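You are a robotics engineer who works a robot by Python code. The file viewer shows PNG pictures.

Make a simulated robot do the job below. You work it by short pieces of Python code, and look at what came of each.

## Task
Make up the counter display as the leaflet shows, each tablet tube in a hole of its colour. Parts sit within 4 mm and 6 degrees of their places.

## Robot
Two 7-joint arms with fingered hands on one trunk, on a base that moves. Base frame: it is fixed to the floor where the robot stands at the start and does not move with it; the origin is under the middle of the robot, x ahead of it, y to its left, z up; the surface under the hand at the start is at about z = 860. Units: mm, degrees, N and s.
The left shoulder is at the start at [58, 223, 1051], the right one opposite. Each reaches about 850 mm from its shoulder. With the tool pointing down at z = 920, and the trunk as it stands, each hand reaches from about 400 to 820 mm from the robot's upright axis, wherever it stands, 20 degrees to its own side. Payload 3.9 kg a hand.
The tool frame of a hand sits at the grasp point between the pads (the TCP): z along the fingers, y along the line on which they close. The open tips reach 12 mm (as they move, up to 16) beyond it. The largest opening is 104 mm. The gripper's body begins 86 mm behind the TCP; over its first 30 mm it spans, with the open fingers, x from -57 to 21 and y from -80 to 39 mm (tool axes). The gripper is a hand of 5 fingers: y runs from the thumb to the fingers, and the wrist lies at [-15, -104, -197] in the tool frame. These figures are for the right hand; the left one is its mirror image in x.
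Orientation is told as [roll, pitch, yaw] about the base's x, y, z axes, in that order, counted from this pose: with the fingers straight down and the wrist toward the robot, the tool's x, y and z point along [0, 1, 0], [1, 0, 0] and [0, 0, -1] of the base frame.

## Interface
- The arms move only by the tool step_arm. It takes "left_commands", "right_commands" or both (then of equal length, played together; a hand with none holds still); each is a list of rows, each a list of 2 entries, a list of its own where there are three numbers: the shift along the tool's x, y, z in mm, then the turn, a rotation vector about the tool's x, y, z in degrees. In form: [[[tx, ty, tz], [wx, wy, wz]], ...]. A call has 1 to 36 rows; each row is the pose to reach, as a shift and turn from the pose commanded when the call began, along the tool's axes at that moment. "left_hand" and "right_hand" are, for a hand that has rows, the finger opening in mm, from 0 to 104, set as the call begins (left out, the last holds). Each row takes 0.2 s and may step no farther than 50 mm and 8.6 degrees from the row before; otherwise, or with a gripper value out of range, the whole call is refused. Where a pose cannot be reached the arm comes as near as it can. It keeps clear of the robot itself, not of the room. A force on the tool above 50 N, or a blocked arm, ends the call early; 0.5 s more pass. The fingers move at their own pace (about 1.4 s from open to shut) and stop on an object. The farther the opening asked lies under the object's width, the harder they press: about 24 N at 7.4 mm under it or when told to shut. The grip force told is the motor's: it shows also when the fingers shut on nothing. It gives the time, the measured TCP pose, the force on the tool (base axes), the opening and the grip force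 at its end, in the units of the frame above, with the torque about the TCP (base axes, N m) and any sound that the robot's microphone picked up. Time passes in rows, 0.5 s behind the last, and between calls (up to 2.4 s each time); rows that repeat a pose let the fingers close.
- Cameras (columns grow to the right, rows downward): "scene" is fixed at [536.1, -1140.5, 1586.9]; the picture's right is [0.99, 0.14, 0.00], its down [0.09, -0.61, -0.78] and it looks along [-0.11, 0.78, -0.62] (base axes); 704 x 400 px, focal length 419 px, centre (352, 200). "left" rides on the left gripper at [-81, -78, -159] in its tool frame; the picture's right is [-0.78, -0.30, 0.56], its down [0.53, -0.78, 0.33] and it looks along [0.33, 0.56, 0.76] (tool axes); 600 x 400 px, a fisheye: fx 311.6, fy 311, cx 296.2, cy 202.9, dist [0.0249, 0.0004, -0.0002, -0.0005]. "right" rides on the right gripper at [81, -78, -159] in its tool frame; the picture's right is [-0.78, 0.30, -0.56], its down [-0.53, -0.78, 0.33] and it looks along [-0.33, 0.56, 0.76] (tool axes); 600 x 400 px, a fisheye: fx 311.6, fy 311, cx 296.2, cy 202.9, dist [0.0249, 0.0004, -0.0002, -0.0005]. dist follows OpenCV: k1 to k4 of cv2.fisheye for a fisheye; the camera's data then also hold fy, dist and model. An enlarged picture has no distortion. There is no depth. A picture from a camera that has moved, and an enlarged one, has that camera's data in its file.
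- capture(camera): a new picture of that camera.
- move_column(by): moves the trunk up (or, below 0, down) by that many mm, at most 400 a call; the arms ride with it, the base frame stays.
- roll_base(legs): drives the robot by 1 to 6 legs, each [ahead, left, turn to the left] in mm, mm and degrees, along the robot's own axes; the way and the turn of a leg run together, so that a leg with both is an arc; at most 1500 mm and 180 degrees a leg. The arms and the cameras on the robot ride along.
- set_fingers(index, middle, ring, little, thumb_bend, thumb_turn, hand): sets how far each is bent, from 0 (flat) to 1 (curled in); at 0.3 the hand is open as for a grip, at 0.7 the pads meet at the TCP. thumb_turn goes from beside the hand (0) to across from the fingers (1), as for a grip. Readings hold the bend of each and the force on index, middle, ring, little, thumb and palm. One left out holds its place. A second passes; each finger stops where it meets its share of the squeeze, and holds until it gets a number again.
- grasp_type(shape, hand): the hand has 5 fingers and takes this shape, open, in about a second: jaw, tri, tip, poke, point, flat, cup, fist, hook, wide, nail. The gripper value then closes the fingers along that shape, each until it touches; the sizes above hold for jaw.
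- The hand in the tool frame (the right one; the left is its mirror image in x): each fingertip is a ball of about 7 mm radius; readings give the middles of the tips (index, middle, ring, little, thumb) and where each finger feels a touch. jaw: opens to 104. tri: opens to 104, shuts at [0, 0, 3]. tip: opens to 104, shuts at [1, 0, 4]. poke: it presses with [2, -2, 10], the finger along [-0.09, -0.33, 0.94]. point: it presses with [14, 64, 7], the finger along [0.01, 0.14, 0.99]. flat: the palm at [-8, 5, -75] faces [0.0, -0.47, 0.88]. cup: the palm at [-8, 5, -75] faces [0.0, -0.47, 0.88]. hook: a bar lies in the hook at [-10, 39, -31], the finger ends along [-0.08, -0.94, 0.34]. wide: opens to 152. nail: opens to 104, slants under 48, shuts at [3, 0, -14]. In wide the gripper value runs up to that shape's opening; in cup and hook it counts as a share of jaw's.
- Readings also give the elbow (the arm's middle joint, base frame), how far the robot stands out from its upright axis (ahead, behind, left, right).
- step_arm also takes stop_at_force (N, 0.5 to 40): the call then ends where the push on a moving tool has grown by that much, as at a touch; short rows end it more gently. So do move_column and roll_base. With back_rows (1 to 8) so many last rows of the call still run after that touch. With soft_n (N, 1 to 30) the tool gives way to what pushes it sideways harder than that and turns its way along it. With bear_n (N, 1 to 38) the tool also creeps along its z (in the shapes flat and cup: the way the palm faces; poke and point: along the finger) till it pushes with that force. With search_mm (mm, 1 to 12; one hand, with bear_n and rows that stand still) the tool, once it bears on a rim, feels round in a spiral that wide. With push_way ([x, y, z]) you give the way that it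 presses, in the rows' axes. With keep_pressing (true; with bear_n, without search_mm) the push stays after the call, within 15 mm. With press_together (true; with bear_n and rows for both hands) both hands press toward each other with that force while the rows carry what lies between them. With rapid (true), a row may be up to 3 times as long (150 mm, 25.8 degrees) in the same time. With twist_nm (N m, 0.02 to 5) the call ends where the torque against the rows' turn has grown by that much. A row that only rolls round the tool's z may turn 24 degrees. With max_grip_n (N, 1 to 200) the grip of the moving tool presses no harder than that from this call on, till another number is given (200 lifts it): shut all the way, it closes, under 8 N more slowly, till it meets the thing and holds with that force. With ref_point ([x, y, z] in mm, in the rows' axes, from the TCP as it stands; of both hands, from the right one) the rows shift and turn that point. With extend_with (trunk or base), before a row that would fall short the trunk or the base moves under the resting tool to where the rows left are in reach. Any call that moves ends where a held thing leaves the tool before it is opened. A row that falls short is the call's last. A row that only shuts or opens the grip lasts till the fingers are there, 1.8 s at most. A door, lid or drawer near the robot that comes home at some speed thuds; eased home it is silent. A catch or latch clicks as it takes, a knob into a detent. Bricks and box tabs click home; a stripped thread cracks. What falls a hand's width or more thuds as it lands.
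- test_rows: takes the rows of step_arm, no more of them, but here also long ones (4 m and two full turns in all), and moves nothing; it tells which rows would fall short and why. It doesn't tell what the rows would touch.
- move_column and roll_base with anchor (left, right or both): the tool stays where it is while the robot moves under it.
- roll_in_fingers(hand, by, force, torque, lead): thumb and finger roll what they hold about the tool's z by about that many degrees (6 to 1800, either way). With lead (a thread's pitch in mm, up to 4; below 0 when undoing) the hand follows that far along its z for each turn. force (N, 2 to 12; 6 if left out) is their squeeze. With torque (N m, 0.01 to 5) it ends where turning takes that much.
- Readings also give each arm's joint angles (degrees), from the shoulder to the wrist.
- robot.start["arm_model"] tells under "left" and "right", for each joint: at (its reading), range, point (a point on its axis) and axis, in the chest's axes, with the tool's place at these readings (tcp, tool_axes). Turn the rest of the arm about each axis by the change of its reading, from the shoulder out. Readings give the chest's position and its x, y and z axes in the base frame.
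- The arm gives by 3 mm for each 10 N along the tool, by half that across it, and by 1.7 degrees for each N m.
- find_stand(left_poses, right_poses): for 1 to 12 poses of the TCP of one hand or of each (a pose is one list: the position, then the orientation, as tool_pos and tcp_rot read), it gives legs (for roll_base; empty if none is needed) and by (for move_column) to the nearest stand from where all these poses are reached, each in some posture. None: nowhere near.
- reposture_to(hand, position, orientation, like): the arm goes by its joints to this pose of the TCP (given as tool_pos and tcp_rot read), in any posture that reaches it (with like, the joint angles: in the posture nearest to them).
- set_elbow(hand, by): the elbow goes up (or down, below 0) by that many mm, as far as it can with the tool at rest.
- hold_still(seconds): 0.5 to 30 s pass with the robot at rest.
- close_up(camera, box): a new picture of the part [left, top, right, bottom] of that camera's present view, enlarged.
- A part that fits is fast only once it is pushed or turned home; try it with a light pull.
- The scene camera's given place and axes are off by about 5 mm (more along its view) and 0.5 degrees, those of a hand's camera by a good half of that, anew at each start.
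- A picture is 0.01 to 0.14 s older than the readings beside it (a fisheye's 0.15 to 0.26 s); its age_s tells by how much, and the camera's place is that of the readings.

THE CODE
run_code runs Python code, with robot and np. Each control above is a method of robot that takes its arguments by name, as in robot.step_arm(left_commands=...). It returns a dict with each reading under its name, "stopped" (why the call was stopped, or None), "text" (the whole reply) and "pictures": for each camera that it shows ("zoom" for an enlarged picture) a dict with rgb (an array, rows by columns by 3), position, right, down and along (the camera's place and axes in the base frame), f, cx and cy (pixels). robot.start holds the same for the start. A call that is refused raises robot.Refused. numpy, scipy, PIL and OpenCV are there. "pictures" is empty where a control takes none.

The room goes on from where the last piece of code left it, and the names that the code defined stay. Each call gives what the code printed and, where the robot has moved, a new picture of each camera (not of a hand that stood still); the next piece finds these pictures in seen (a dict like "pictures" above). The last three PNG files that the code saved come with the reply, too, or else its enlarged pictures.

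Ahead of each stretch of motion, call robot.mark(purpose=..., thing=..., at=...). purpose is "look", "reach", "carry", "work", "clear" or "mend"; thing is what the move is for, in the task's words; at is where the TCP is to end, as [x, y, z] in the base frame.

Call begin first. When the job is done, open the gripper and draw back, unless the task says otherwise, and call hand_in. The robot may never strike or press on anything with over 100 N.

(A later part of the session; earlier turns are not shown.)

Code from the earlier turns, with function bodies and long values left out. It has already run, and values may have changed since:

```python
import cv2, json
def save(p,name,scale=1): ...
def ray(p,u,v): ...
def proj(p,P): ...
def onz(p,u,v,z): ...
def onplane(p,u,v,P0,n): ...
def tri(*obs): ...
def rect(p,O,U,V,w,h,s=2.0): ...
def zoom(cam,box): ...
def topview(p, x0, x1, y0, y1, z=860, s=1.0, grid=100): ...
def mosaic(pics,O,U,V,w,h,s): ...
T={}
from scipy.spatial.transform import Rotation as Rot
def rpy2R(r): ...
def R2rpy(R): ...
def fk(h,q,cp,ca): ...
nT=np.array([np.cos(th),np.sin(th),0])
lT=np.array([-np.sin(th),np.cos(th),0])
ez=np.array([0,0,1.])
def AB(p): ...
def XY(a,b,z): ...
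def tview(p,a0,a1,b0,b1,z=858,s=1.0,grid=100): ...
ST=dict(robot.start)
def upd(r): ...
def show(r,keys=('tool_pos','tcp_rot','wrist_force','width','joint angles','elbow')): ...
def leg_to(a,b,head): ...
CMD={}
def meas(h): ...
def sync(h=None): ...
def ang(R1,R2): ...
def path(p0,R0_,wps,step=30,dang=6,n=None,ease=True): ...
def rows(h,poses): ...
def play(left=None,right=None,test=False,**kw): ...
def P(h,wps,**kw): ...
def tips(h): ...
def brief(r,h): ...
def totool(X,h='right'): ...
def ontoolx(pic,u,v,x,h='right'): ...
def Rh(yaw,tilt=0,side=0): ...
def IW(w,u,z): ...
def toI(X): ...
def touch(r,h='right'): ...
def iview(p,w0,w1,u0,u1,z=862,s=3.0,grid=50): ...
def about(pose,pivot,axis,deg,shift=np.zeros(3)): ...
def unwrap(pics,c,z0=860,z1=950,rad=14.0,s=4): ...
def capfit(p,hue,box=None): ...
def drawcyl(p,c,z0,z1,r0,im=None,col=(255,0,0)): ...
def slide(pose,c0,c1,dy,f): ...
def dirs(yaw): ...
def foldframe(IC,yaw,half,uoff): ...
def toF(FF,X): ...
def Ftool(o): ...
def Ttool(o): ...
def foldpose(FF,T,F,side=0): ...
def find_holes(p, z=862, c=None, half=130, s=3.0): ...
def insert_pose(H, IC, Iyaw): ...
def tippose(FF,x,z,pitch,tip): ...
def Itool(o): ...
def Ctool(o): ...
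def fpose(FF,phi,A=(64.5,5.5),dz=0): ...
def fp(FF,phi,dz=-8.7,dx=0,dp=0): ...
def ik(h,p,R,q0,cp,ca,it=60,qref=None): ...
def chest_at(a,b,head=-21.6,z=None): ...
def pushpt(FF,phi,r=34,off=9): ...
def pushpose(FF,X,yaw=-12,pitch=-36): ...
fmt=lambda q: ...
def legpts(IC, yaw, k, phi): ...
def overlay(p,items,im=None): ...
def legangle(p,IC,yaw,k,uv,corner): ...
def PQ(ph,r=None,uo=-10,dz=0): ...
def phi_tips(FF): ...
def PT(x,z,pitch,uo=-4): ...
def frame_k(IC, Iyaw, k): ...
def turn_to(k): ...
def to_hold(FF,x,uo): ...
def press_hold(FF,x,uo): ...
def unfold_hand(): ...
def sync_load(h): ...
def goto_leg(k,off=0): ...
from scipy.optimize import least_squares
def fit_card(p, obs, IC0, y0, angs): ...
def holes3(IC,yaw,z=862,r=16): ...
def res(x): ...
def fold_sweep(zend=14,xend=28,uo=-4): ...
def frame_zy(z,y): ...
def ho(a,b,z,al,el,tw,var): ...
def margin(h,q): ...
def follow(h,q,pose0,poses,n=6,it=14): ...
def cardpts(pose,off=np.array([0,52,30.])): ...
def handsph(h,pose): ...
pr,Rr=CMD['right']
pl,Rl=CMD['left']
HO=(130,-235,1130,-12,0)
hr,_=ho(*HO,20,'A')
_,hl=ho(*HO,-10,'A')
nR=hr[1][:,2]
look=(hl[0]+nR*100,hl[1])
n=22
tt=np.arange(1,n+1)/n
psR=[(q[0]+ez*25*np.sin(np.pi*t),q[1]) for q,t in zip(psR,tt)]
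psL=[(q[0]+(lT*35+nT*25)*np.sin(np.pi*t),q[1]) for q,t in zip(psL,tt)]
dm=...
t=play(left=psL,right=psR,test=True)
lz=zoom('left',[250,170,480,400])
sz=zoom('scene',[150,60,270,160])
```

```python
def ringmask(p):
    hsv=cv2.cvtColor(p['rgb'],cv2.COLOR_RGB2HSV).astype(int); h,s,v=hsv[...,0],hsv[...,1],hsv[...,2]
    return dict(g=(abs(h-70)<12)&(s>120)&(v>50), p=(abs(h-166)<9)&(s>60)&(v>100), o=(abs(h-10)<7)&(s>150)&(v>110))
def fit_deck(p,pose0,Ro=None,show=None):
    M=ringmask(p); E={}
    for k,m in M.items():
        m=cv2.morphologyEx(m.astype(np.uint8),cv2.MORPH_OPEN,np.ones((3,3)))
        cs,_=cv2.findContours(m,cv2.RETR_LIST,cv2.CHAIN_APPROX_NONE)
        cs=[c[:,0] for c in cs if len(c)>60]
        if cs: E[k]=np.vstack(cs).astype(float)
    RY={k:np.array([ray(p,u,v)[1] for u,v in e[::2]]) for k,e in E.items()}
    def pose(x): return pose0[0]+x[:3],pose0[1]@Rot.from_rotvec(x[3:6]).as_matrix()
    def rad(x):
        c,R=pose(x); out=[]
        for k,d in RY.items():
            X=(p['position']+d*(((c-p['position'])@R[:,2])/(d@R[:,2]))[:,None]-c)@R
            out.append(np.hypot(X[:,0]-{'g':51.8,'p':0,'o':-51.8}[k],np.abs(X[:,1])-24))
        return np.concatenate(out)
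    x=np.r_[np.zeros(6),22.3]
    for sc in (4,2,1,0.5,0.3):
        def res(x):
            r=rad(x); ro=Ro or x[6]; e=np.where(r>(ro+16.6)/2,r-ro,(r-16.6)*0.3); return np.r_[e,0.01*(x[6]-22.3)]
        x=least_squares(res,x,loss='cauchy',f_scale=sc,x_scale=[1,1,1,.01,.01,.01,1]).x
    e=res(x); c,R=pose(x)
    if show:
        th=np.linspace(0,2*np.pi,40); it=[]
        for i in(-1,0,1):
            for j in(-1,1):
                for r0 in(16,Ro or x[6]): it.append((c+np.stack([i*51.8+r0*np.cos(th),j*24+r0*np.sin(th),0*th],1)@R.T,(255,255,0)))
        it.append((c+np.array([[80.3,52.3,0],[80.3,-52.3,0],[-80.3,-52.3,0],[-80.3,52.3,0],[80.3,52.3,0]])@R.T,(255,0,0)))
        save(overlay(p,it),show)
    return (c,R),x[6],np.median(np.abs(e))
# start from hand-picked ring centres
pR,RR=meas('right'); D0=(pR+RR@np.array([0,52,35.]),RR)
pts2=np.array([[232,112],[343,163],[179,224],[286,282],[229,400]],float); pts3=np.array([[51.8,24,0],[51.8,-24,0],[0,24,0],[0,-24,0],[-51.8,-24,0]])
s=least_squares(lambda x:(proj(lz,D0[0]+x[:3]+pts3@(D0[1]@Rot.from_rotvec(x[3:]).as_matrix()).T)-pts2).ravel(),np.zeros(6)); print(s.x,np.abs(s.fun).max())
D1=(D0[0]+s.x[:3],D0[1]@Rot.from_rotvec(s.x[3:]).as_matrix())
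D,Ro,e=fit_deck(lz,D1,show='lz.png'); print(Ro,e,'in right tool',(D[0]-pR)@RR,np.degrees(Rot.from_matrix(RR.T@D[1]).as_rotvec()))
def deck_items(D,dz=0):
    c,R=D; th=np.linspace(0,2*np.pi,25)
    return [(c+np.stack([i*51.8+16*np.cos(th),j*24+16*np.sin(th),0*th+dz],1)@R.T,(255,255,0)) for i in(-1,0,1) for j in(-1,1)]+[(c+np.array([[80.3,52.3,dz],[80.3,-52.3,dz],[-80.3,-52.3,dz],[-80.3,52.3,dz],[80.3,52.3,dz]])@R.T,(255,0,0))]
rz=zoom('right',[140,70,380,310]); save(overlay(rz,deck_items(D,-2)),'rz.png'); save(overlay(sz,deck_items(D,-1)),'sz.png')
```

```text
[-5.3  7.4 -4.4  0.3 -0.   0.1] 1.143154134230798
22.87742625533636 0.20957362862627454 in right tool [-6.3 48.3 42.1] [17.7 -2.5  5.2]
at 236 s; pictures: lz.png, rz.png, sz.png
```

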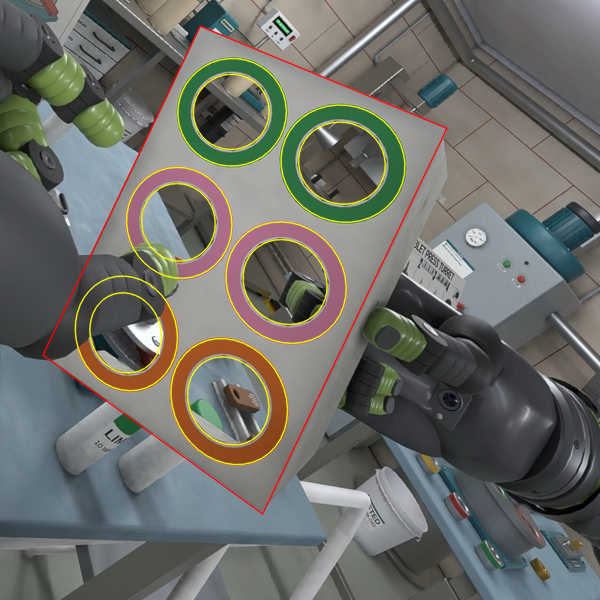

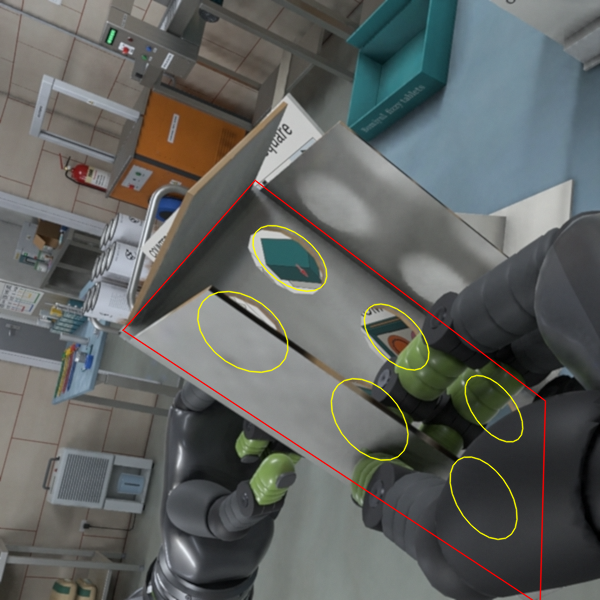

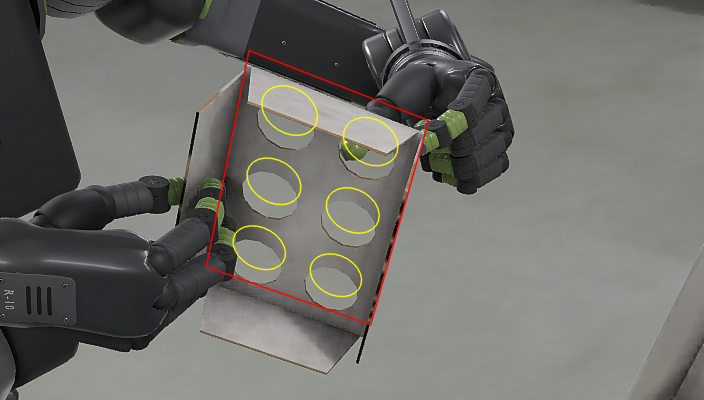

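```python
FLIP=np.diag([-1.,1,-1])
def grab(D,back): return (D[0]+D[1][:,2]*back+D[1][:,1]*0.5,D[1]@FLIP)
robot.mark(purpose='reach',thing='insert card, through its two middle holes',at=grab(D,-6)[0].tolist())
ps=P('left',[grab(D,28)],step=20,dang=6); ps+=[ps[-1]]
t=play(left=ps,test=True); print(len(ps),t)
if t.startswith('every'):
    r=play(left=ps,left_hand=25); brief(r,'left'); touch(r,'left'); brief(r,'right')
    uv=proj(robot.capture(camera='left')['pictures']['left'],D[0]); print(uv)
    lz=zoom('left',[120,70,450,400]); D2,_,e=fit_deck(lz,D,Ro=Ro,show='lz.png'); print(e,(D2[0]-D[0])@D[1],np.degrees(Rot.from_matrix(D[1].T@D2[1]).as_rotvec()))
    print((tips('left')[[0,4]]-D2[0])@D2[1],(tips('right')[[0,1,4]]-D2[0])@D2[1])
```

```text
10 every row is in reach
left fingertips at the last pose, as now bent (base frame): [[48.0, -227.0, 1116.0], [11.0, -182.0, 1123.0], [1.0, -174.0, 1111.0], [-6.0, -167.0, 1102.0], [2.0, -234.0, 1137.0]]
stopped: None | t 239.1 | pos [25.7, -226.3, 1125.8] rot [-85.5, 24.5, 9.9] F [0.5, -0.1, -0.1] T [-0.01, 0.0, -0.01] w 22.9 ff [0.0, 0.1, 0.0, 0.0, 0.0, 0.0]
    ["left joints allow a turn about the tool's z of: [360.0, -60.0]"]
   touch None 
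   tips [[0.4, 19.1, 4.2], [9.2, -3.7, -47.0], [25.4, -7.4, -55.4], [37.1, -8.4, -61.8], [0.1, -20.9, 2.5]] grip 0.0 bend [0.6, 0.93, 0.95, 0.96, 0.61, 1.0]
stopped: None | t 239.1 | pos [-17.5, -292.3, 1147.3] rot [89.9, 19.9, -9.7] F [-0.7, -0.3, -0.5] T [-0.01, 0.0, 0.0] w 0.0 ff [5.6, 3.4, 0.1, 0.0, 8.9, 0.0]
    ["left joints allow a turn about the tool's z of: [360.0, -60.0]"]
[323.2 266. ]
0.884622839940338 [ 0.2  1.1 -2.8] [26.9 11.7 -2.9]
[[-7.5 28.9 17.6]
 [-7.5 -6.1 37.2]] [[ 13.5 -58.6   4.3]
 [ -4.4 -58.9   2.1]
 [  5.8 -66.6  11. ]]
at 239 s; pictures: scene, left, lz.png
```

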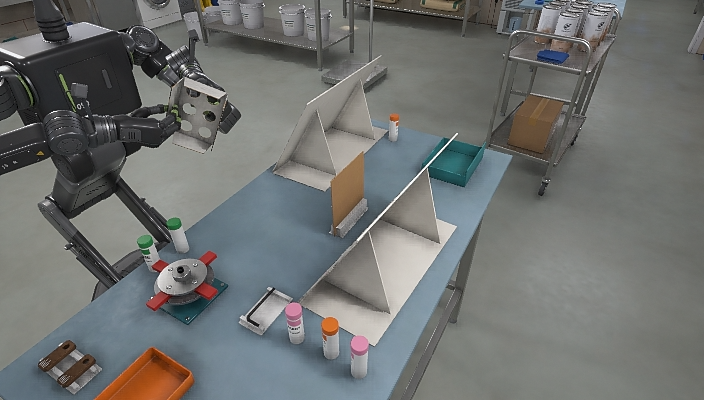

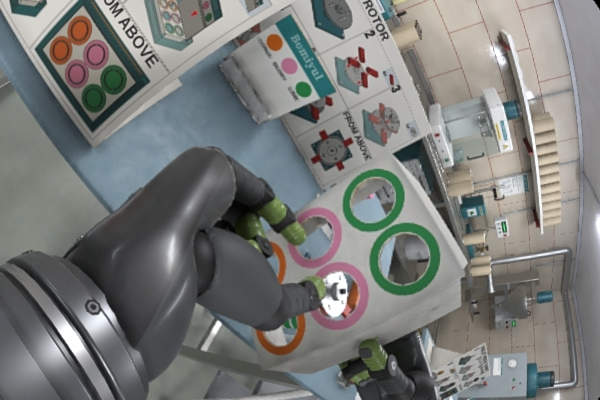

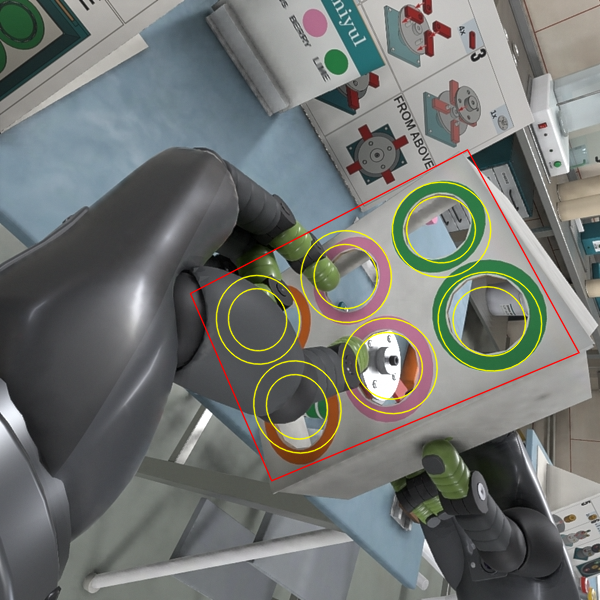

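```python
def fit_deck(p,pose0,Ro=22.88,show=None,gate=29):
    M=ringmask(p); RY={}
    def pose(x): return pose0[0]+x[:3],pose0[1]@Rot.from_rotvec(x[3:6]).as_matrix()
    def radk(c,R,k,d):
        X=(p['position']+d*(((c-p['position'])@R[:,2])/(d@R[:,2]))[:,None]-c)@R
        return np.hypot(X[:,0]-{'g':51.8,'p':0,'o':-51.8}[k],np.abs(X[:,1])-24)
    for k,m in M.items():
        m=cv2.morphologyEx(m.astype(np.uint8),cv2.MORPH_OPEN,np.ones((3,3)))
        cs,_=cv2.findContours(m,cv2.RETR_LIST,cv2.CHAIN_APPROX_NONE); cs=[c[:,0] for c in cs if len(c)>40]
        if cs:
            d=np.array([ray(p,u,v)[1] for u,v in np.vstack(cs).astype(float)[::2]]); d=d[radk(*pose0,k,d)<gate]
            if len(d): RY[k]=d
    def res(x):
        c,R=pose(x); r=np.concatenate([radk(c,R,k,d) for k,d in RY.items()]); return np.where(r>(Ro+16.8)/2,r-Ro,(r-16.8)*0.6)
    x=np.zeros(6)
    for sc in (2,1,0.5,0.3): x=least_squares(res,x,loss='cauchy',f_scale=sc,x_scale=[1,1,1,.01,.01,.01]).x
    e=res(x); c,R=pose(x)
    if show:
        th=np.linspace(0,2*np.pi,40); it=[(c+np.stack([i*51.8+Ro*np.cos(th),j*24+Ro*np.sin(th),0*th],1)@R.T,(255,255,0)) for i in(-1,0,1) for j in(-1,1)]
        save(overlay(p,it+deck_items((c,R))),show)
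    return (c,R),Ro,np.median(np.abs(e))
D2,_,e=fit_deck(lz,D,show='lz.png'); print(e,(D2[0]-D[0])@D[1],np.degrees(Rot.from_matrix(D[1].T@D2[1]).as_rotvec()))
print((tips('left')[[0,4]]-D2[0])@D2[1],(tips('right')[[0,1,4]]-D2[0])@D2[1])
```

```text
0.3096045451648678 [ 0.7  0.5 -1.3] [0.1 0.1 0.2]
[[ -1.8  18.4  28.1]
 [ -1.7 -21.6  29.7]] [[  7.8 -53.6 -26.5]
 [-10.2 -52.8 -24.9]
 [  0.6 -63.7 -22.6]]
at 239 s; pictures: lz.png
```

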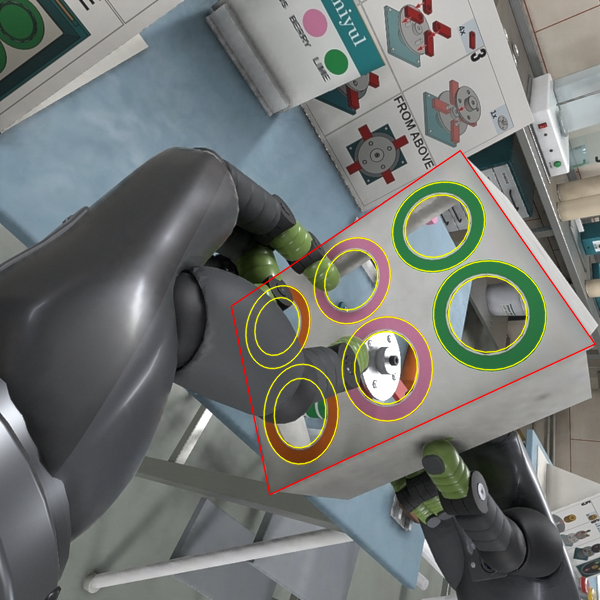

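```python
D=D2; p,R=CMD['left']; sh=D[1]@np.array([1.8,1.6,-37.0])
ps=[(p+D[1]@np.array([1.8*min(1,f*2.5),1.6*min(1,f*2.5),-37*f]),R) for f in (0.2,0.45,0.7,0.88,0.97,1)]
r=play(left=ps); brief(r,'left'); print((tips('left')[[0,4]]-D[0])@D[1])
if not r['stopped'] and max(r['left_finger forces'])<0.8:
    r=play(left=[CMD['left']],left_hand=0,max_grip_n=9); brief(r,'left'); touch(r,'left'); brief(r,'right')
    lz=zoom('left',[160,100,460,400]); D3,_,e=fit_deck(lz,D,show='lz.png'); print(e,(D3[0]-D[0])@D[1],np.degrees(Rot.from_matrix(D[1].T@D3[1]).as_rotvec()))
    print((tips('left')[[0,4]]-D3[0])@D3[1])
    sz=zoom('scene',[150,60,270,160]); save(sz,'sz.png')
```

```text
stopped: None | t 240.7 | pos [33.1, -263.3, 1124.1] rot [-85.5, 24.5, 9.9] F [0.1, 0.0, 0.5] T [0.0, 0.03, -0.02] w 22.9 ff [0.1, 0.0, 0.0, 0.0, 0.0, 0.0]
    ["left joints allow a turn about the tool's z of: [360.0, -60.0]"]
[[  0.1  20.1  -9.6]
 [  0.2 -20.   -8. ]]
stopped: None | t 242.3 | pos [33.1, -263.3, 1124.1] rot [-85.5, 24.5, 9.9] F [-0.7, -1.2, -0.2] T [-0.03, 0.0, 0.02] w 3.3 ff [4.8, 0.1, 0.0, 0.0, 4.7, 0.0]
    ["left joints allow a turn about the tool's z of: [360.0, -60.0]"]
   touch [[-3.6, 7.0, -11.0], None, None, None, [-1.2, -8.4, -9.2]] 
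   tips [[-2.0, 5.3, 4.4], [8.9, -4.3, -52.1], [24.7, -7.4, -60.0], [36.1, -7.6, -65.1], [-0.4, -9.9, 2.6]] grip 5.4 bend [0.7, 0.96, 0.98, 0.99, 0.67, 1.0]
stopped: None | t 242.3 | pos [-17.4, -292.5, 1147.3] rot [89.9, 19.9, -9.7] F [0.2, 0.5, 0.1] T [-0.02, 0.0, -0.03] w 0.0 ff [5.1, 3.8, 0.0, 0.0, 8.9, 0.0]
    ["left joints allow a turn about the tool's z of: [360.0, -60.0]"]
0.23370851905791845 [ 1.3 -1.5  4. ] [ 4.6 -0.2 -1.4]
[[  0.9   6.7 -14.3]
 [ -0.4  -8.4 -11.4]]
at 242 s; pictures: scene, left, lz.png, sz.png
```

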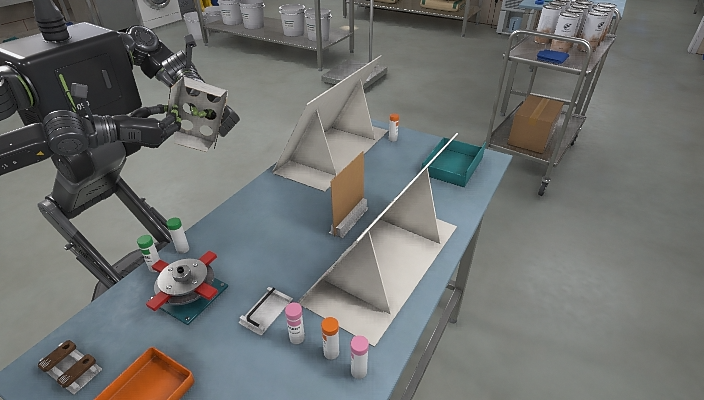

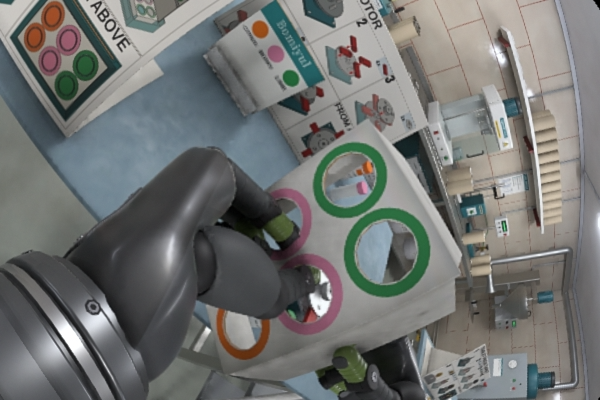

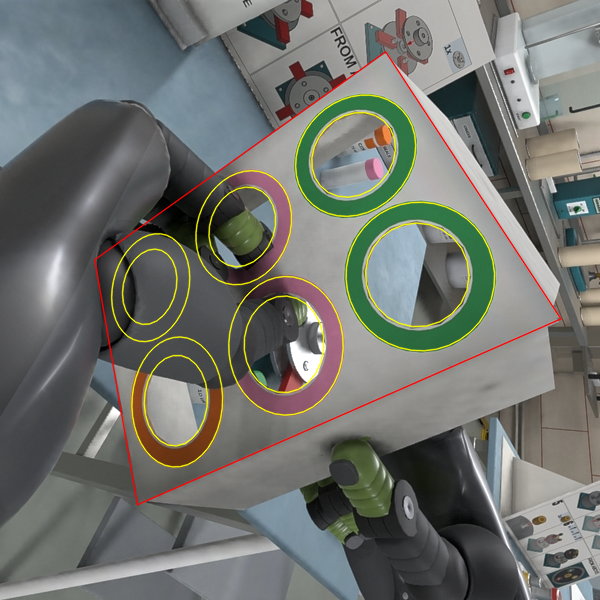

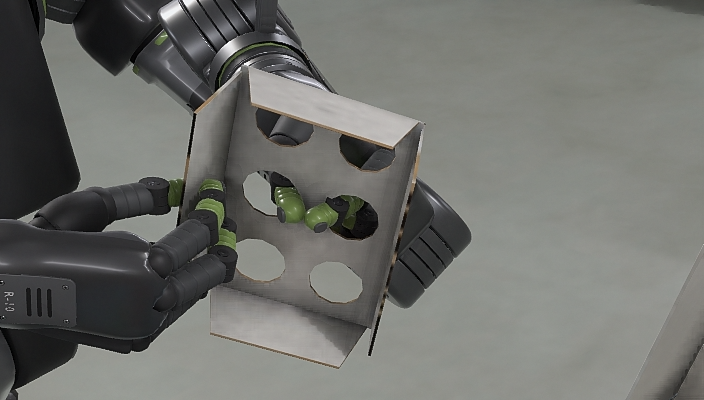

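```python
D=D3; p,R=CMD['right']; zleg=D[1][:,2]*0.6+R[:,2]*0.4; zleg/=np.linalg.norm(zleg)
robot.mark(purpose='clear',thing='insert card, now in the left hand',at=(p-zleg*70).tolist())
r=upd(robot.set_fingers(hand='right',index=0.62,middle=0.62,thumb_bend=0.59)); brief(r,'right'); brief(r,'left'); touch(r,'left')
lz=zoom('left',[160,100,460,400]); D4,_,e=fit_deck(lz,D,show='lz.png'); print(e,(D4[0]-D[0])@D[1],np.degrees(Rot.from_matrix(D[1].T@D4[1]).as_rotvec()))
print((tips('right')[[0,1,4]]-D4[0])@D4[1])
pl,Rl=meas('left'); print('deck in left tool',(D4[0]-pl)@Rl,np.degrees(Rot.from_matrix(Rl.T@D4[1]@FLIP).as_rotvec()))
```

```text
stopped: None | t 244.4 | pos [-18.0, -291.1, 1146.2] rot [89.9, 19.9, -9.7] F [0.2, 0.4, 1.1] T [-0.04, 0.0, -0.02] w 24.8 ff [0.0, 0.0, 0.1, 0.0, 0.1, 0.0]
stopped: None | t 244.4 | pos [33.2, -263.3, 1124.1] rot [-85.4, 24.5, 9.9] F [0.7, -0.5, 0.2] T [0.01, -0.02, 0.02] w 3.9 ff [2.4, 0.0, 0.0, 0.1, 0.1, 0.0]
   touch [[-4.4, 5.0, -11.9], None, None, None, None] 
   tips [[-1.9, 2.0, 2.8], [8.6, -2.1, -59.0], [25.7, -4.5, -65.0], [36.8, -6.7, -70.2], [0.0, -7.4, 2.4]] grip 8.5 bend [0.71, 1.0, 1.0, 1.0, 0.67, 1.0]
0.2300380841072872 [ 1.6 -0.3  3.4] [-16.   15.7  -4.3]
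[[ 17.  -30.  -38.3]
 [  0.1 -31.6 -41.5]
 [  7.3 -68.2 -37.7]]
deck in left tool [ -2.5  -3.1 -12.8] [11.5 15.9  4.8]
at 244 s; pictures: scene, right, lz.png
```

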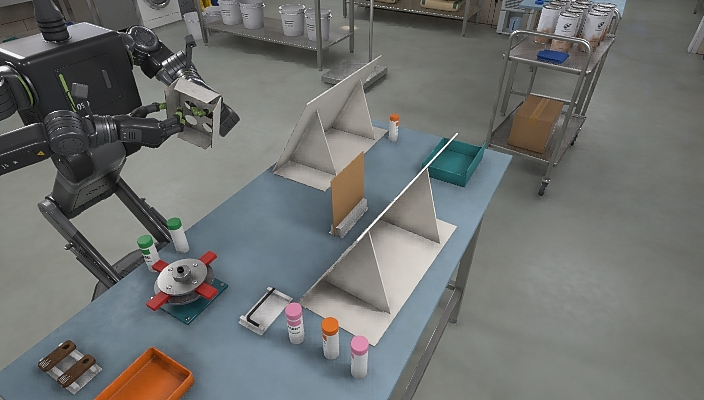

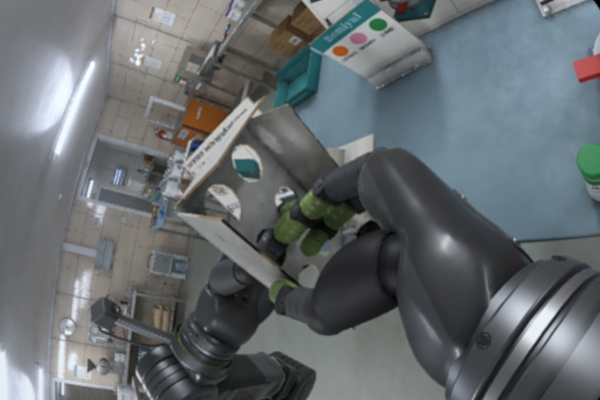

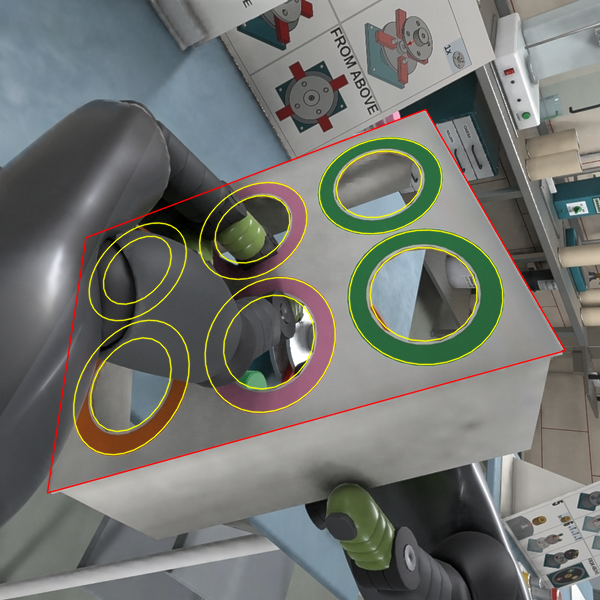

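```python
D=D4; pr,Rr=CMD['right']; pl,Rl=CMD['left']; Z=D[1][:,2]
offD=((D[0]-pl)@Rl,Rl.T@D[1])
def cardL(pose):
    p,R=pose; g=np.array([[x,y,z] for x in np.linspace(-80,80,7) for y in np.linspace(-52,52,5) for z in(0,-22,-47)]); return p+R@offD[0]+g@(R@offD[1]).T
Rend=(XY(90,-420,1020),Rh(-21.6,0,0)); 
# right hand rolled so its wrist leans to the right, as it will hold the header
def Rroll(yaw,roll): return Rot.from_rotvec(dirs(yaw)[0]*np.radians(roll)).as_matrix()@Rh(yaw)
Rend=(XY(110,-420,1030),Rroll(-21.6,25)); print('wrist',AB(Rend[0]+Rend[1]@np.array([-15,-104,-197])))
Lend=(XY(120,-130,1110),Rh(-21.6))
p1=pr-Z*55
psR=[(pr-Z*d,Rr) for d in(8,22,40)]+path(pr-Z*40,Rr,[(pr-Z*100-lT*15,Rr@Rot.from_rotvec(Rot.from_matrix(Rr.T@Rend[1]).as_rotvec()*0.2).as_matrix()),Rend],n=15,ease=True)
psL=[(pl,Rl)]*2+path(pl,Rl,[Lend],n=16)
for i in range(len(psR)):
    c=cardL(psL[i]); S,rad=handsph('right',psR[i]); d=(np.linalg.norm(c[:,None]-S[None],axis=2)-rad).min(); print(round(d),end=' ')
print(max(ang(psR[i][1],psR[i+1][1]) for i in range(17)),max(ang(psL[i][1],psL[i+1][1]) for i in range(17)))
t=play(left=psL,right=psR,test=True); print(t)
```

```text
wrist [   6.  -516.9 1202.2]
3 12 29 45 64 83 99 104 110 119 130 142 156 170 183 194 201 205 5.674477588796172 7.676139987489953
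every row is in reach
left fingertips at the last pose, as now bent (base frame): [[63.0, -166.0, 1108.0], [63.0, -154.0, 1170.0], [67.0, -138.0, 1176.0], [69.0, -126.0, 1181.0], [54.0, -160.0, 1109.0]]
right fingertips at the last pose, as now bent (base frame): [[-33.0, -431.0, 1029.0], [-39.0, -444.0, 1021.0], [-76.0, -470.0, 1069.0], [-81.0, -482.0, 1071.0], [-72.0, -423.0, 1027.0]]
at 244 s; pictures: scene
```

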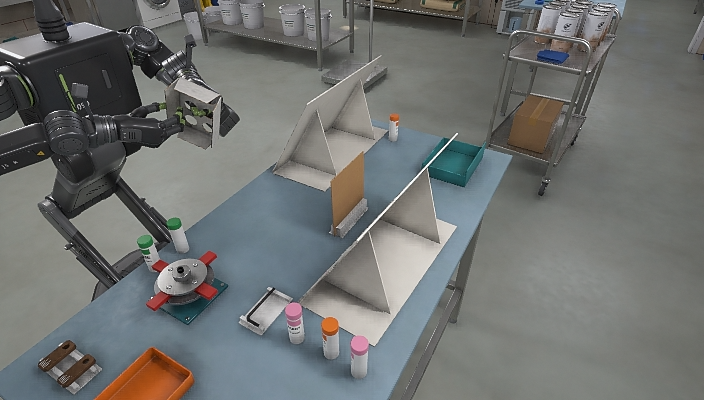

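```python
robot.mark(purpose='carry',thing='insert card, print up, to the tray',at=Lend[0].tolist())
r=play(left=psL+[Lend],right=psR+[Rend]); brief(r,'left'); touch(r,'left'); brief(r,'right'); print(r['left_elbow'],r['right_elbow'],r['left_joint angles'],r['right_joint angles'])
pl,Rl=meas('left')
lz=zoom('left',[160,100,460,400]); best=None
for rv in ([11,16,5],[0,0,0],[5,-15,0]):
    D0=(pl+Rl@np.array([0,-2,-11.]),Rl@Rot.from_rotvec(np.radians(rv)).as_matrix()@FLIP); x=fit_deck(lz,D0,gate=34)
    if best is None or x[2]<best[2]: best=x
D,_,e=fit_deck(lz,best[0],show='lz.png'); print(e,'deck in left tool',(D[0]-pl)@Rl,np.degrees(Rot.from_matrix(Rl.T@D[1]@FLIP).as_rotvec()))
```

```text
stopped: None | t 248.7 | pos [62.0, -163.5, 1110.2] rot [0.0, 0.0, -21.2] F [-0.3, -0.8, 0.4] T [0.0, 0.0, 0.05] w 2.5 ff [0.8, 0.0, 0.0, 0.0, 0.6, 0.1]
    ["left joints allow a turn about the tool's z of: [160.0, -140.0]", "right joints allow a turn about the tool's z of: [160.0, -210.0]"]
   touch [[-2.2, 5.7, -15.0], None, None, None, [-0.4, -8.8, -17.5]] 
   tips [[-1.8, 3.8, 3.3], [8.9, -2.1, -55.1], [24.7, -4.9, -63.1], [36.6, -7.4, -68.3], [0.0, -7.4, 2.4]] grip 3.9 bend [0.71, 0.98, 1.0, 1.0, 0.68, 1.0]
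stopped: None | t 248.7 | pos [-51.5, -429.4, 1031.3] rot [24.9, 0.0, -21.8] F [-0.4, -0.4, 0.5] T [-0.01, -0.01, -0.01] w 25.6 ff [0.1, 0.0, 0.0, 0.0, 0.0, 0.0]
    ["left joints allow a turn about the tool's z of: [160.0, -140.0]", "right joints allow a turn about the tool's z of: [160.0, -210.0]"]
[-3.6, 162.6, 1180.9] [-440.3, -635.9, 1152.5] [96.3, 35.2, -64.6, 110.2, 65.4, -103.0, 66.3] [90.9, 63.3, -78.0, 120.2, 72.3, -61.1, 69.8]
0.2544698319129217 deck in left tool [ -3.6   0.5 -16. ] [20.9 19.2  4.4]
at 249 s; pictures: scene, right, left, lz.png
```

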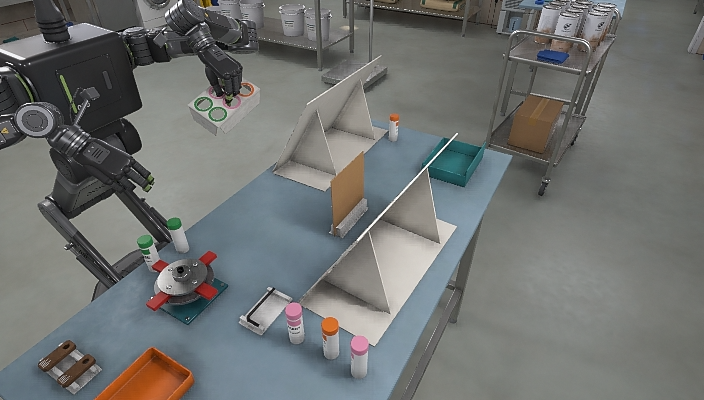

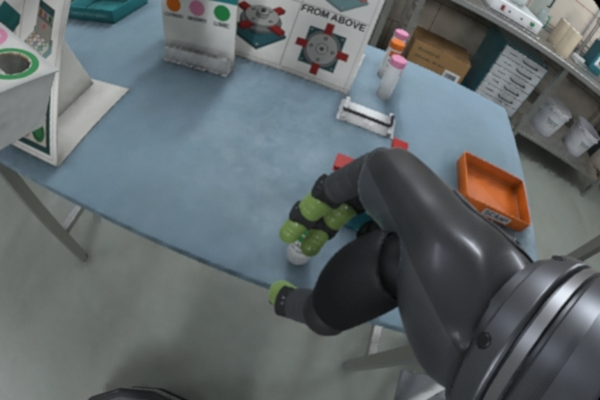

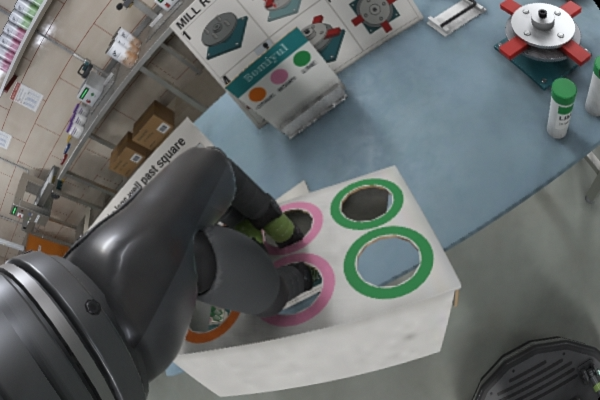

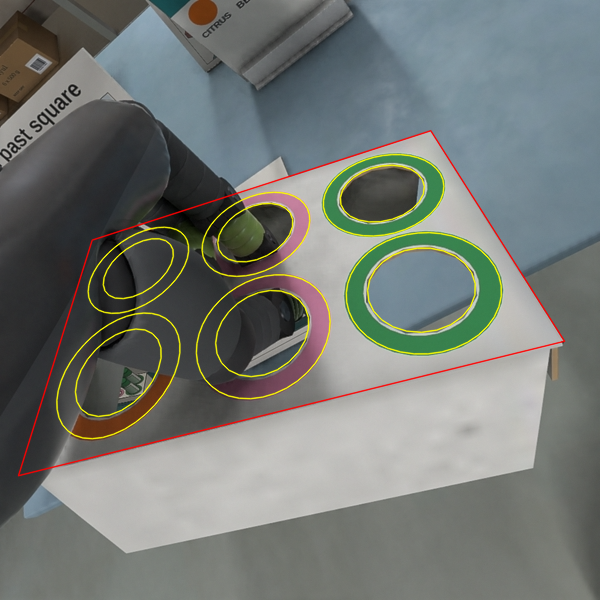

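```python
offD=((D[0]-pl)@Rl,Rl.T@D[1]); print('lowest',cardL((pl,Rl))[:,2].min(),ST['trunk travel left (down, up)'])
robot.mark(purpose='carry',thing='insert card to the tray',at=XY(497,118,1222).tolist())
r=upd(robot.move_column(by=112)); sync(); brief(r,'left'); print(r['chest position'],r['chest axes'],r['trunk travel left (down, up)'],r['stands out'])
print('lowest',cardL(meas('left'))[:,2].min(),AB(r['left_elbow']),AB(r['right_elbow']),AB(r['right_tool_pos']))
```

```text
lowest 1041.361172737222 [-275.0, 117.0]
stopped: None | t 250.7 | pos [61.4, -162.7, 1221.4] rot [0.3, -0.4, -21.4] F [-0.4, -0.7, -0.5] T [0.02, 0.0, 0.01] w 2.5 ff [0.6, 0.0, 0.0, 0.0, 0.6, 0.1]
[-456.7, -85.8, 1273.0] [[0.9294, -0.369, -0.002], [0.369, 0.9294, 0.0007], [0.0016, -0.0014, 1.0]] [-387.0, 5.0] [531.0, 304.0, 439.0, 565.0]
lowest 1152.3853504548342 [ -60.7  113.5 1235.4] [-171.3 -731.4 1196. ] [ 110.2 -419.  1141.2]
at 251 s; pictures: scene, right, left
```

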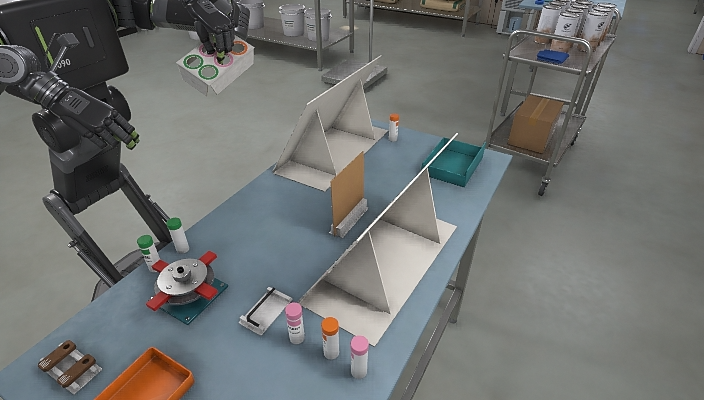

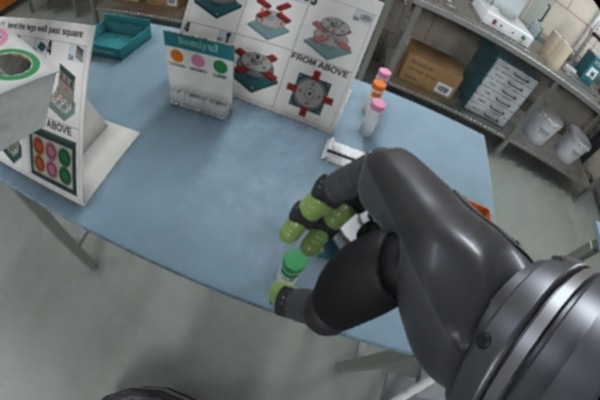

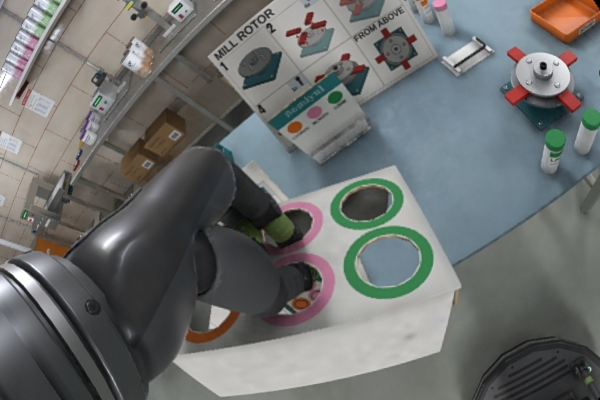

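```python
s=zoom('scene',[20,130,240,330]); S0=robot.capture(camera='scene')['pictures']['scene']
im=s['rgb'].copy()
for bb,col in((-358,(255,0,0)),(-138,(0,255,0))):
    it=[(np.array([XY(a_,bb,z) for z in(500,1000)]),col) for a_ in(-367,-267,-221,-167)]+[(np.array([XY(a_,bb,z) for a_ in(-467,-167)]),col) for z in(600,700,830,860)]
    im=overlay(s,it,im)
save(im,'s.png')
rp=robot.capture(camera='right')['pictures']['right']; print('table leg foot',AB(onz(rp,93,266,0)))
lp=robot.capture(camera='left')['pictures']['left']
for uv in[(478,368),(505,345),(555,338),(598,352)]:
    X=AB(onz(lp,*uv,250)); print(X, np.hypot(X[0]+367,X[1]+248))
```

```text
table leg foot [209.8 371.7   0. ]
[ -96.2 -106.3  250. ] 305.6627611761523
[ -68.1 -218.4  250. ] 300.34621318324116
[-133.8 -376.5  250. ] 266.21551907213626
[-257.  -487.1  250. ] 263.20361710732806
at 251 s; pictures: s.png
```

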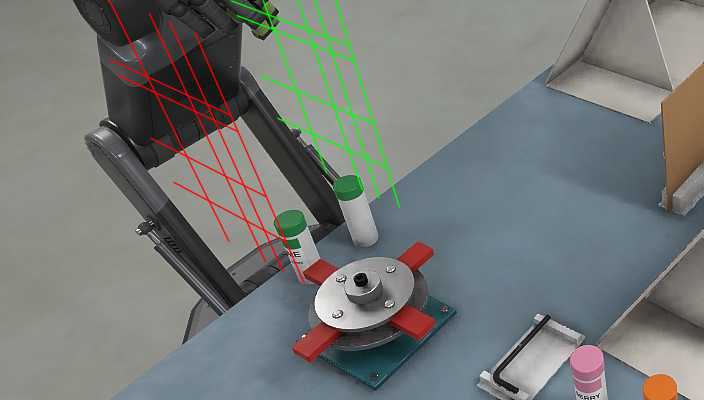

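```python
def board(a0,a1,b0,b1,z1=1117):
    return np.array([XY(a0+(a1-a0)*f,b,860+(z1-860)*f) for f in np.linspace(0,1,16) for b in np.linspace(b0,b1,23)])
OB={'own':board(172,329,-65,365),'mill':board(530,690,-435,-15)}
def segd(Pts,A,B):
    d=B-A; t=np.clip((Pts-A)@d/(d@d),0,1); return np.linalg.norm(Pts-A-t[:,None]*d,axis=1).min()
def clear(h,pose,elbow,sh):
    S,rad=handsph(h,pose); out={}
    for k,Pts in OB.items():
        out[k]=(round(segd(Pts,sh,elbow)-60),round(segd(Pts,elbow,S[6])-52),round((np.linalg.norm(Pts[:,None]-S[None],axis=2)-rad).min()))
    return out
def shoulder(h): return np.array(ST['chest position'])+np.array(ST['chest axes']).T@np.array([38,223 if h=='left' else -223,0])
def clear_now(h): return clear(h,meas(h),np.array(ST[h+'_elbow']),shoulder(h))
leg=leg_to(30,10,-22); print(leg)
sh=XY(30,10,0)-np.array([*ST['robot x, y, heading'][:2],0])
for f in (0.4,0.6,0.8,1):
    print(f,[clear(h,(meas(h)[0]+sh*f,meas(h)[1]),np.array(ST[h+'_elbow'])+sh*f,shoulder(h)+sh*f) for h in('left','right')], np.linalg.norm(OB['own'][:,None]-(cardL(meas('left'))+sh*f)[None],axis=2).min().round())
# check the leaflet model in the right camera
save(overlay(rp,[(np.array([XY(172,-65,860),XY(329,-65,1117),XY(329,365,1117)]),(255,0,0)),(np.array([XY(530,-435,860),XY(690,-435,1117),XY(690,-15,1117),XY(530,-15,860),XY(530,-435,860)]),(255,0,0))]),'r.png',1.5)
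```

```text
[395.82095662113136, 259.8415998713317, -0.1999999999999993]
0.4 [{'own': (199, 207, 95), 'mill': (551, 542, 370)}, {'own': (545, 379, 242), 'mill': (607, 498, 330)}] 51.0
0.6 [{'own': (132, 140, 92), 'mill': (513, 483, 305)}, {'own': (460, 313, 189), 'mill': (528, 430, 262)}] 52.0
0.8 [{'own': (79, 87, 117), 'mill': (485, 429, 252)}, {'own': (375, 261, 153), 'mill': (451, 363, 195)}] 79.0
1 [{'own': (59, 67, 175), 'mill': (470, 389, 218)}, {'own': (290, 233, 166), 'mill': (377, 296, 128)}] 133.0
at 251 s; pictures: r.png
```

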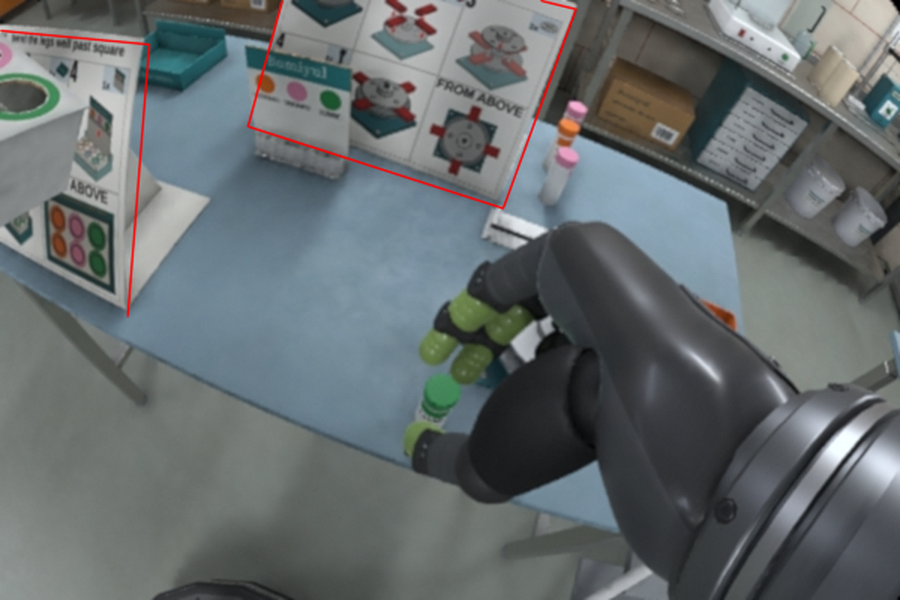

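```python
robot.mark(purpose='carry',thing='insert card to the tray',at=(meas('left')[0]+sh).tolist())
r=upd(robot.roll_base(legs=[leg])); sync(); brief(r,'left'); touch(r,'left'); print(r['robot x, y, heading'],AB([*r['robot x, y, heading'][:2],0]),AB(r['left_tool_pos']),AB(r['right_tool_pos']),clear_now('left'),clear_now('right'))
```

```text
stopped: None | t 254.1 | pos [526.1, -70.4, 1222.7] rot [0.1, 0.1, -21.7] F [-0.8, -0.7, -0.5] T [-0.01, 0.0, -0.03] w 2.4 ff [0.6, 0.0, 0.0, 0.0, 0.5, 0.0]
   touch [[-2.2, 6.0, -15.5], None, None, None, [-0.9, -10.1, -18.2]] 
   tips [[-1.8, 3.8, 3.3], [8.9, -2.1, -55.1], [24.7, -4.9, -63.1], [36.6, -7.4, -68.3], [0.0, -7.4, 2.4]] grip 4.2 bend [0.71, 0.98, 1.0, 1.0, 0.68, 1.0]
[33.1, -0.7, -22.2] [31.  11.5  0. ] [ 515.1  128.2 1222.7] [ 504.3 -161.6 1141.1] {'own': (62, 70, 177), 'mill': (469, 389, 217)} {'own': (291, 232, 164), 'mill': (386, 299, 130)}
at 254 s; pictures: scene, right, left
```

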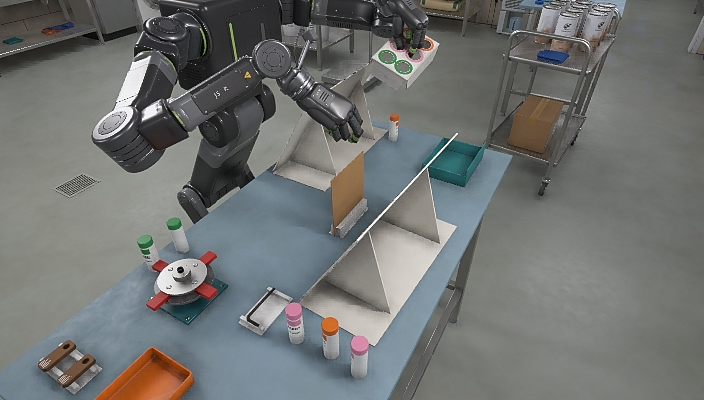

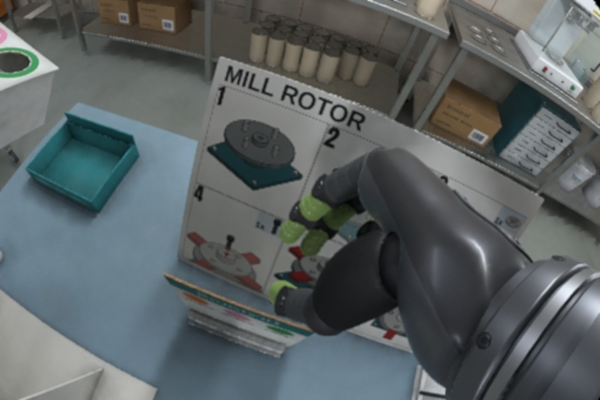

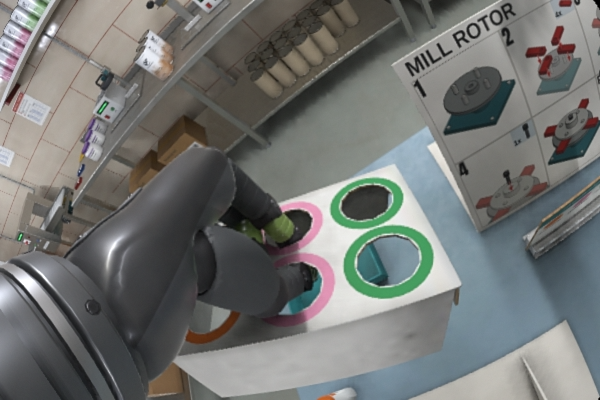

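```python
tr=zoom('right',[20,100,150,220]); save(tr,'tr.png'); ts=zoom('scene',[410,125,500,195]); save(ts,'ts.png'); print(T, tr['rgb'].shape, ts['rgb'].shape)
```

```text
{'FLtop': array([665.4, 115.4, 896. ]), 'FRtop': array([596.5, -59.2, 894.8]), 'FLbot': array([665.4, 115.5, 858.4]), 'FRbot': array([595.9, -58.7, 858.1]), 'BLhigh': array([790.6,  64.1, 919.5]), 'BRhigh': array([ 723.6, -110. ,  917.6]), 'BLin': array([782.6,  64.5, 897.1]), 'BLfloor': array([771.2,  59.3, 862.5]), 'BRmid': array([ 719.9, -108.8,  895.5]), 'BLmid': array([789.6,  65.1, 895.9]), 'slotL': array([784.3,  54.7, 896.2]), 'slotR': array([724.1, -98.6, 894.4])} (600, 600, 3) (400, 704, 3)
at 254 s; pictures: tr.png, ts.png
```

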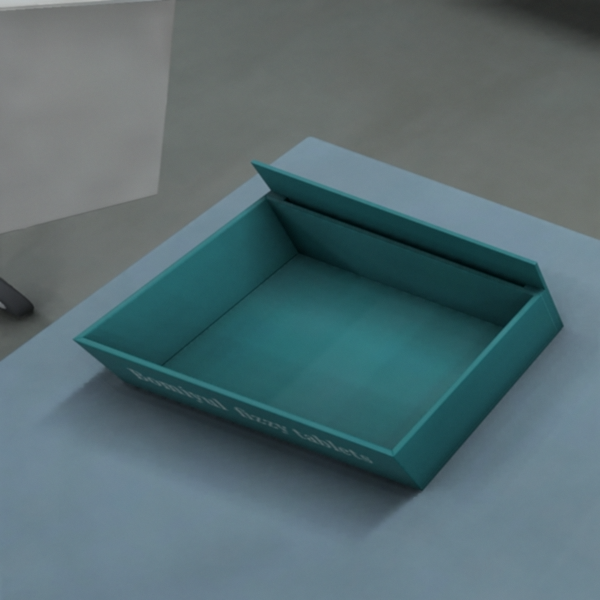

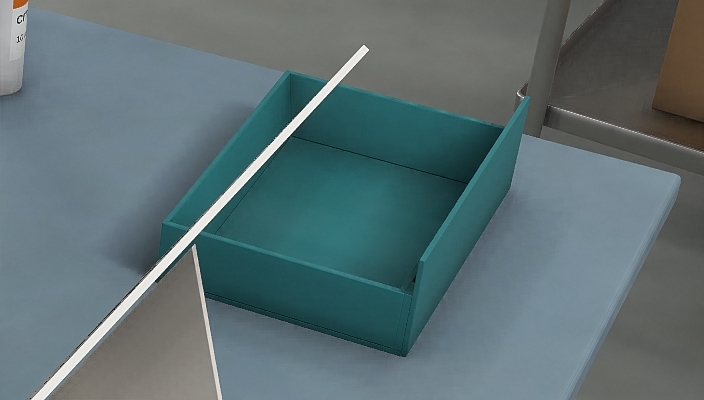

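```python
z1=zoom('right',[60,105,120,165]); z2=zoom('right',[95,125,155,185]); 
def enh(p,g=0.6): return (255*(p['rgb']/255.)**g).astype(np.uint8)
save(enh(z1),'z1.png'); save(enh(z2),'z2.png'); save(enh(tr,0.7),'tr.png',1.6)
```

```text
at 254 s; pictures: z1.png, z2.png, tr.png
```

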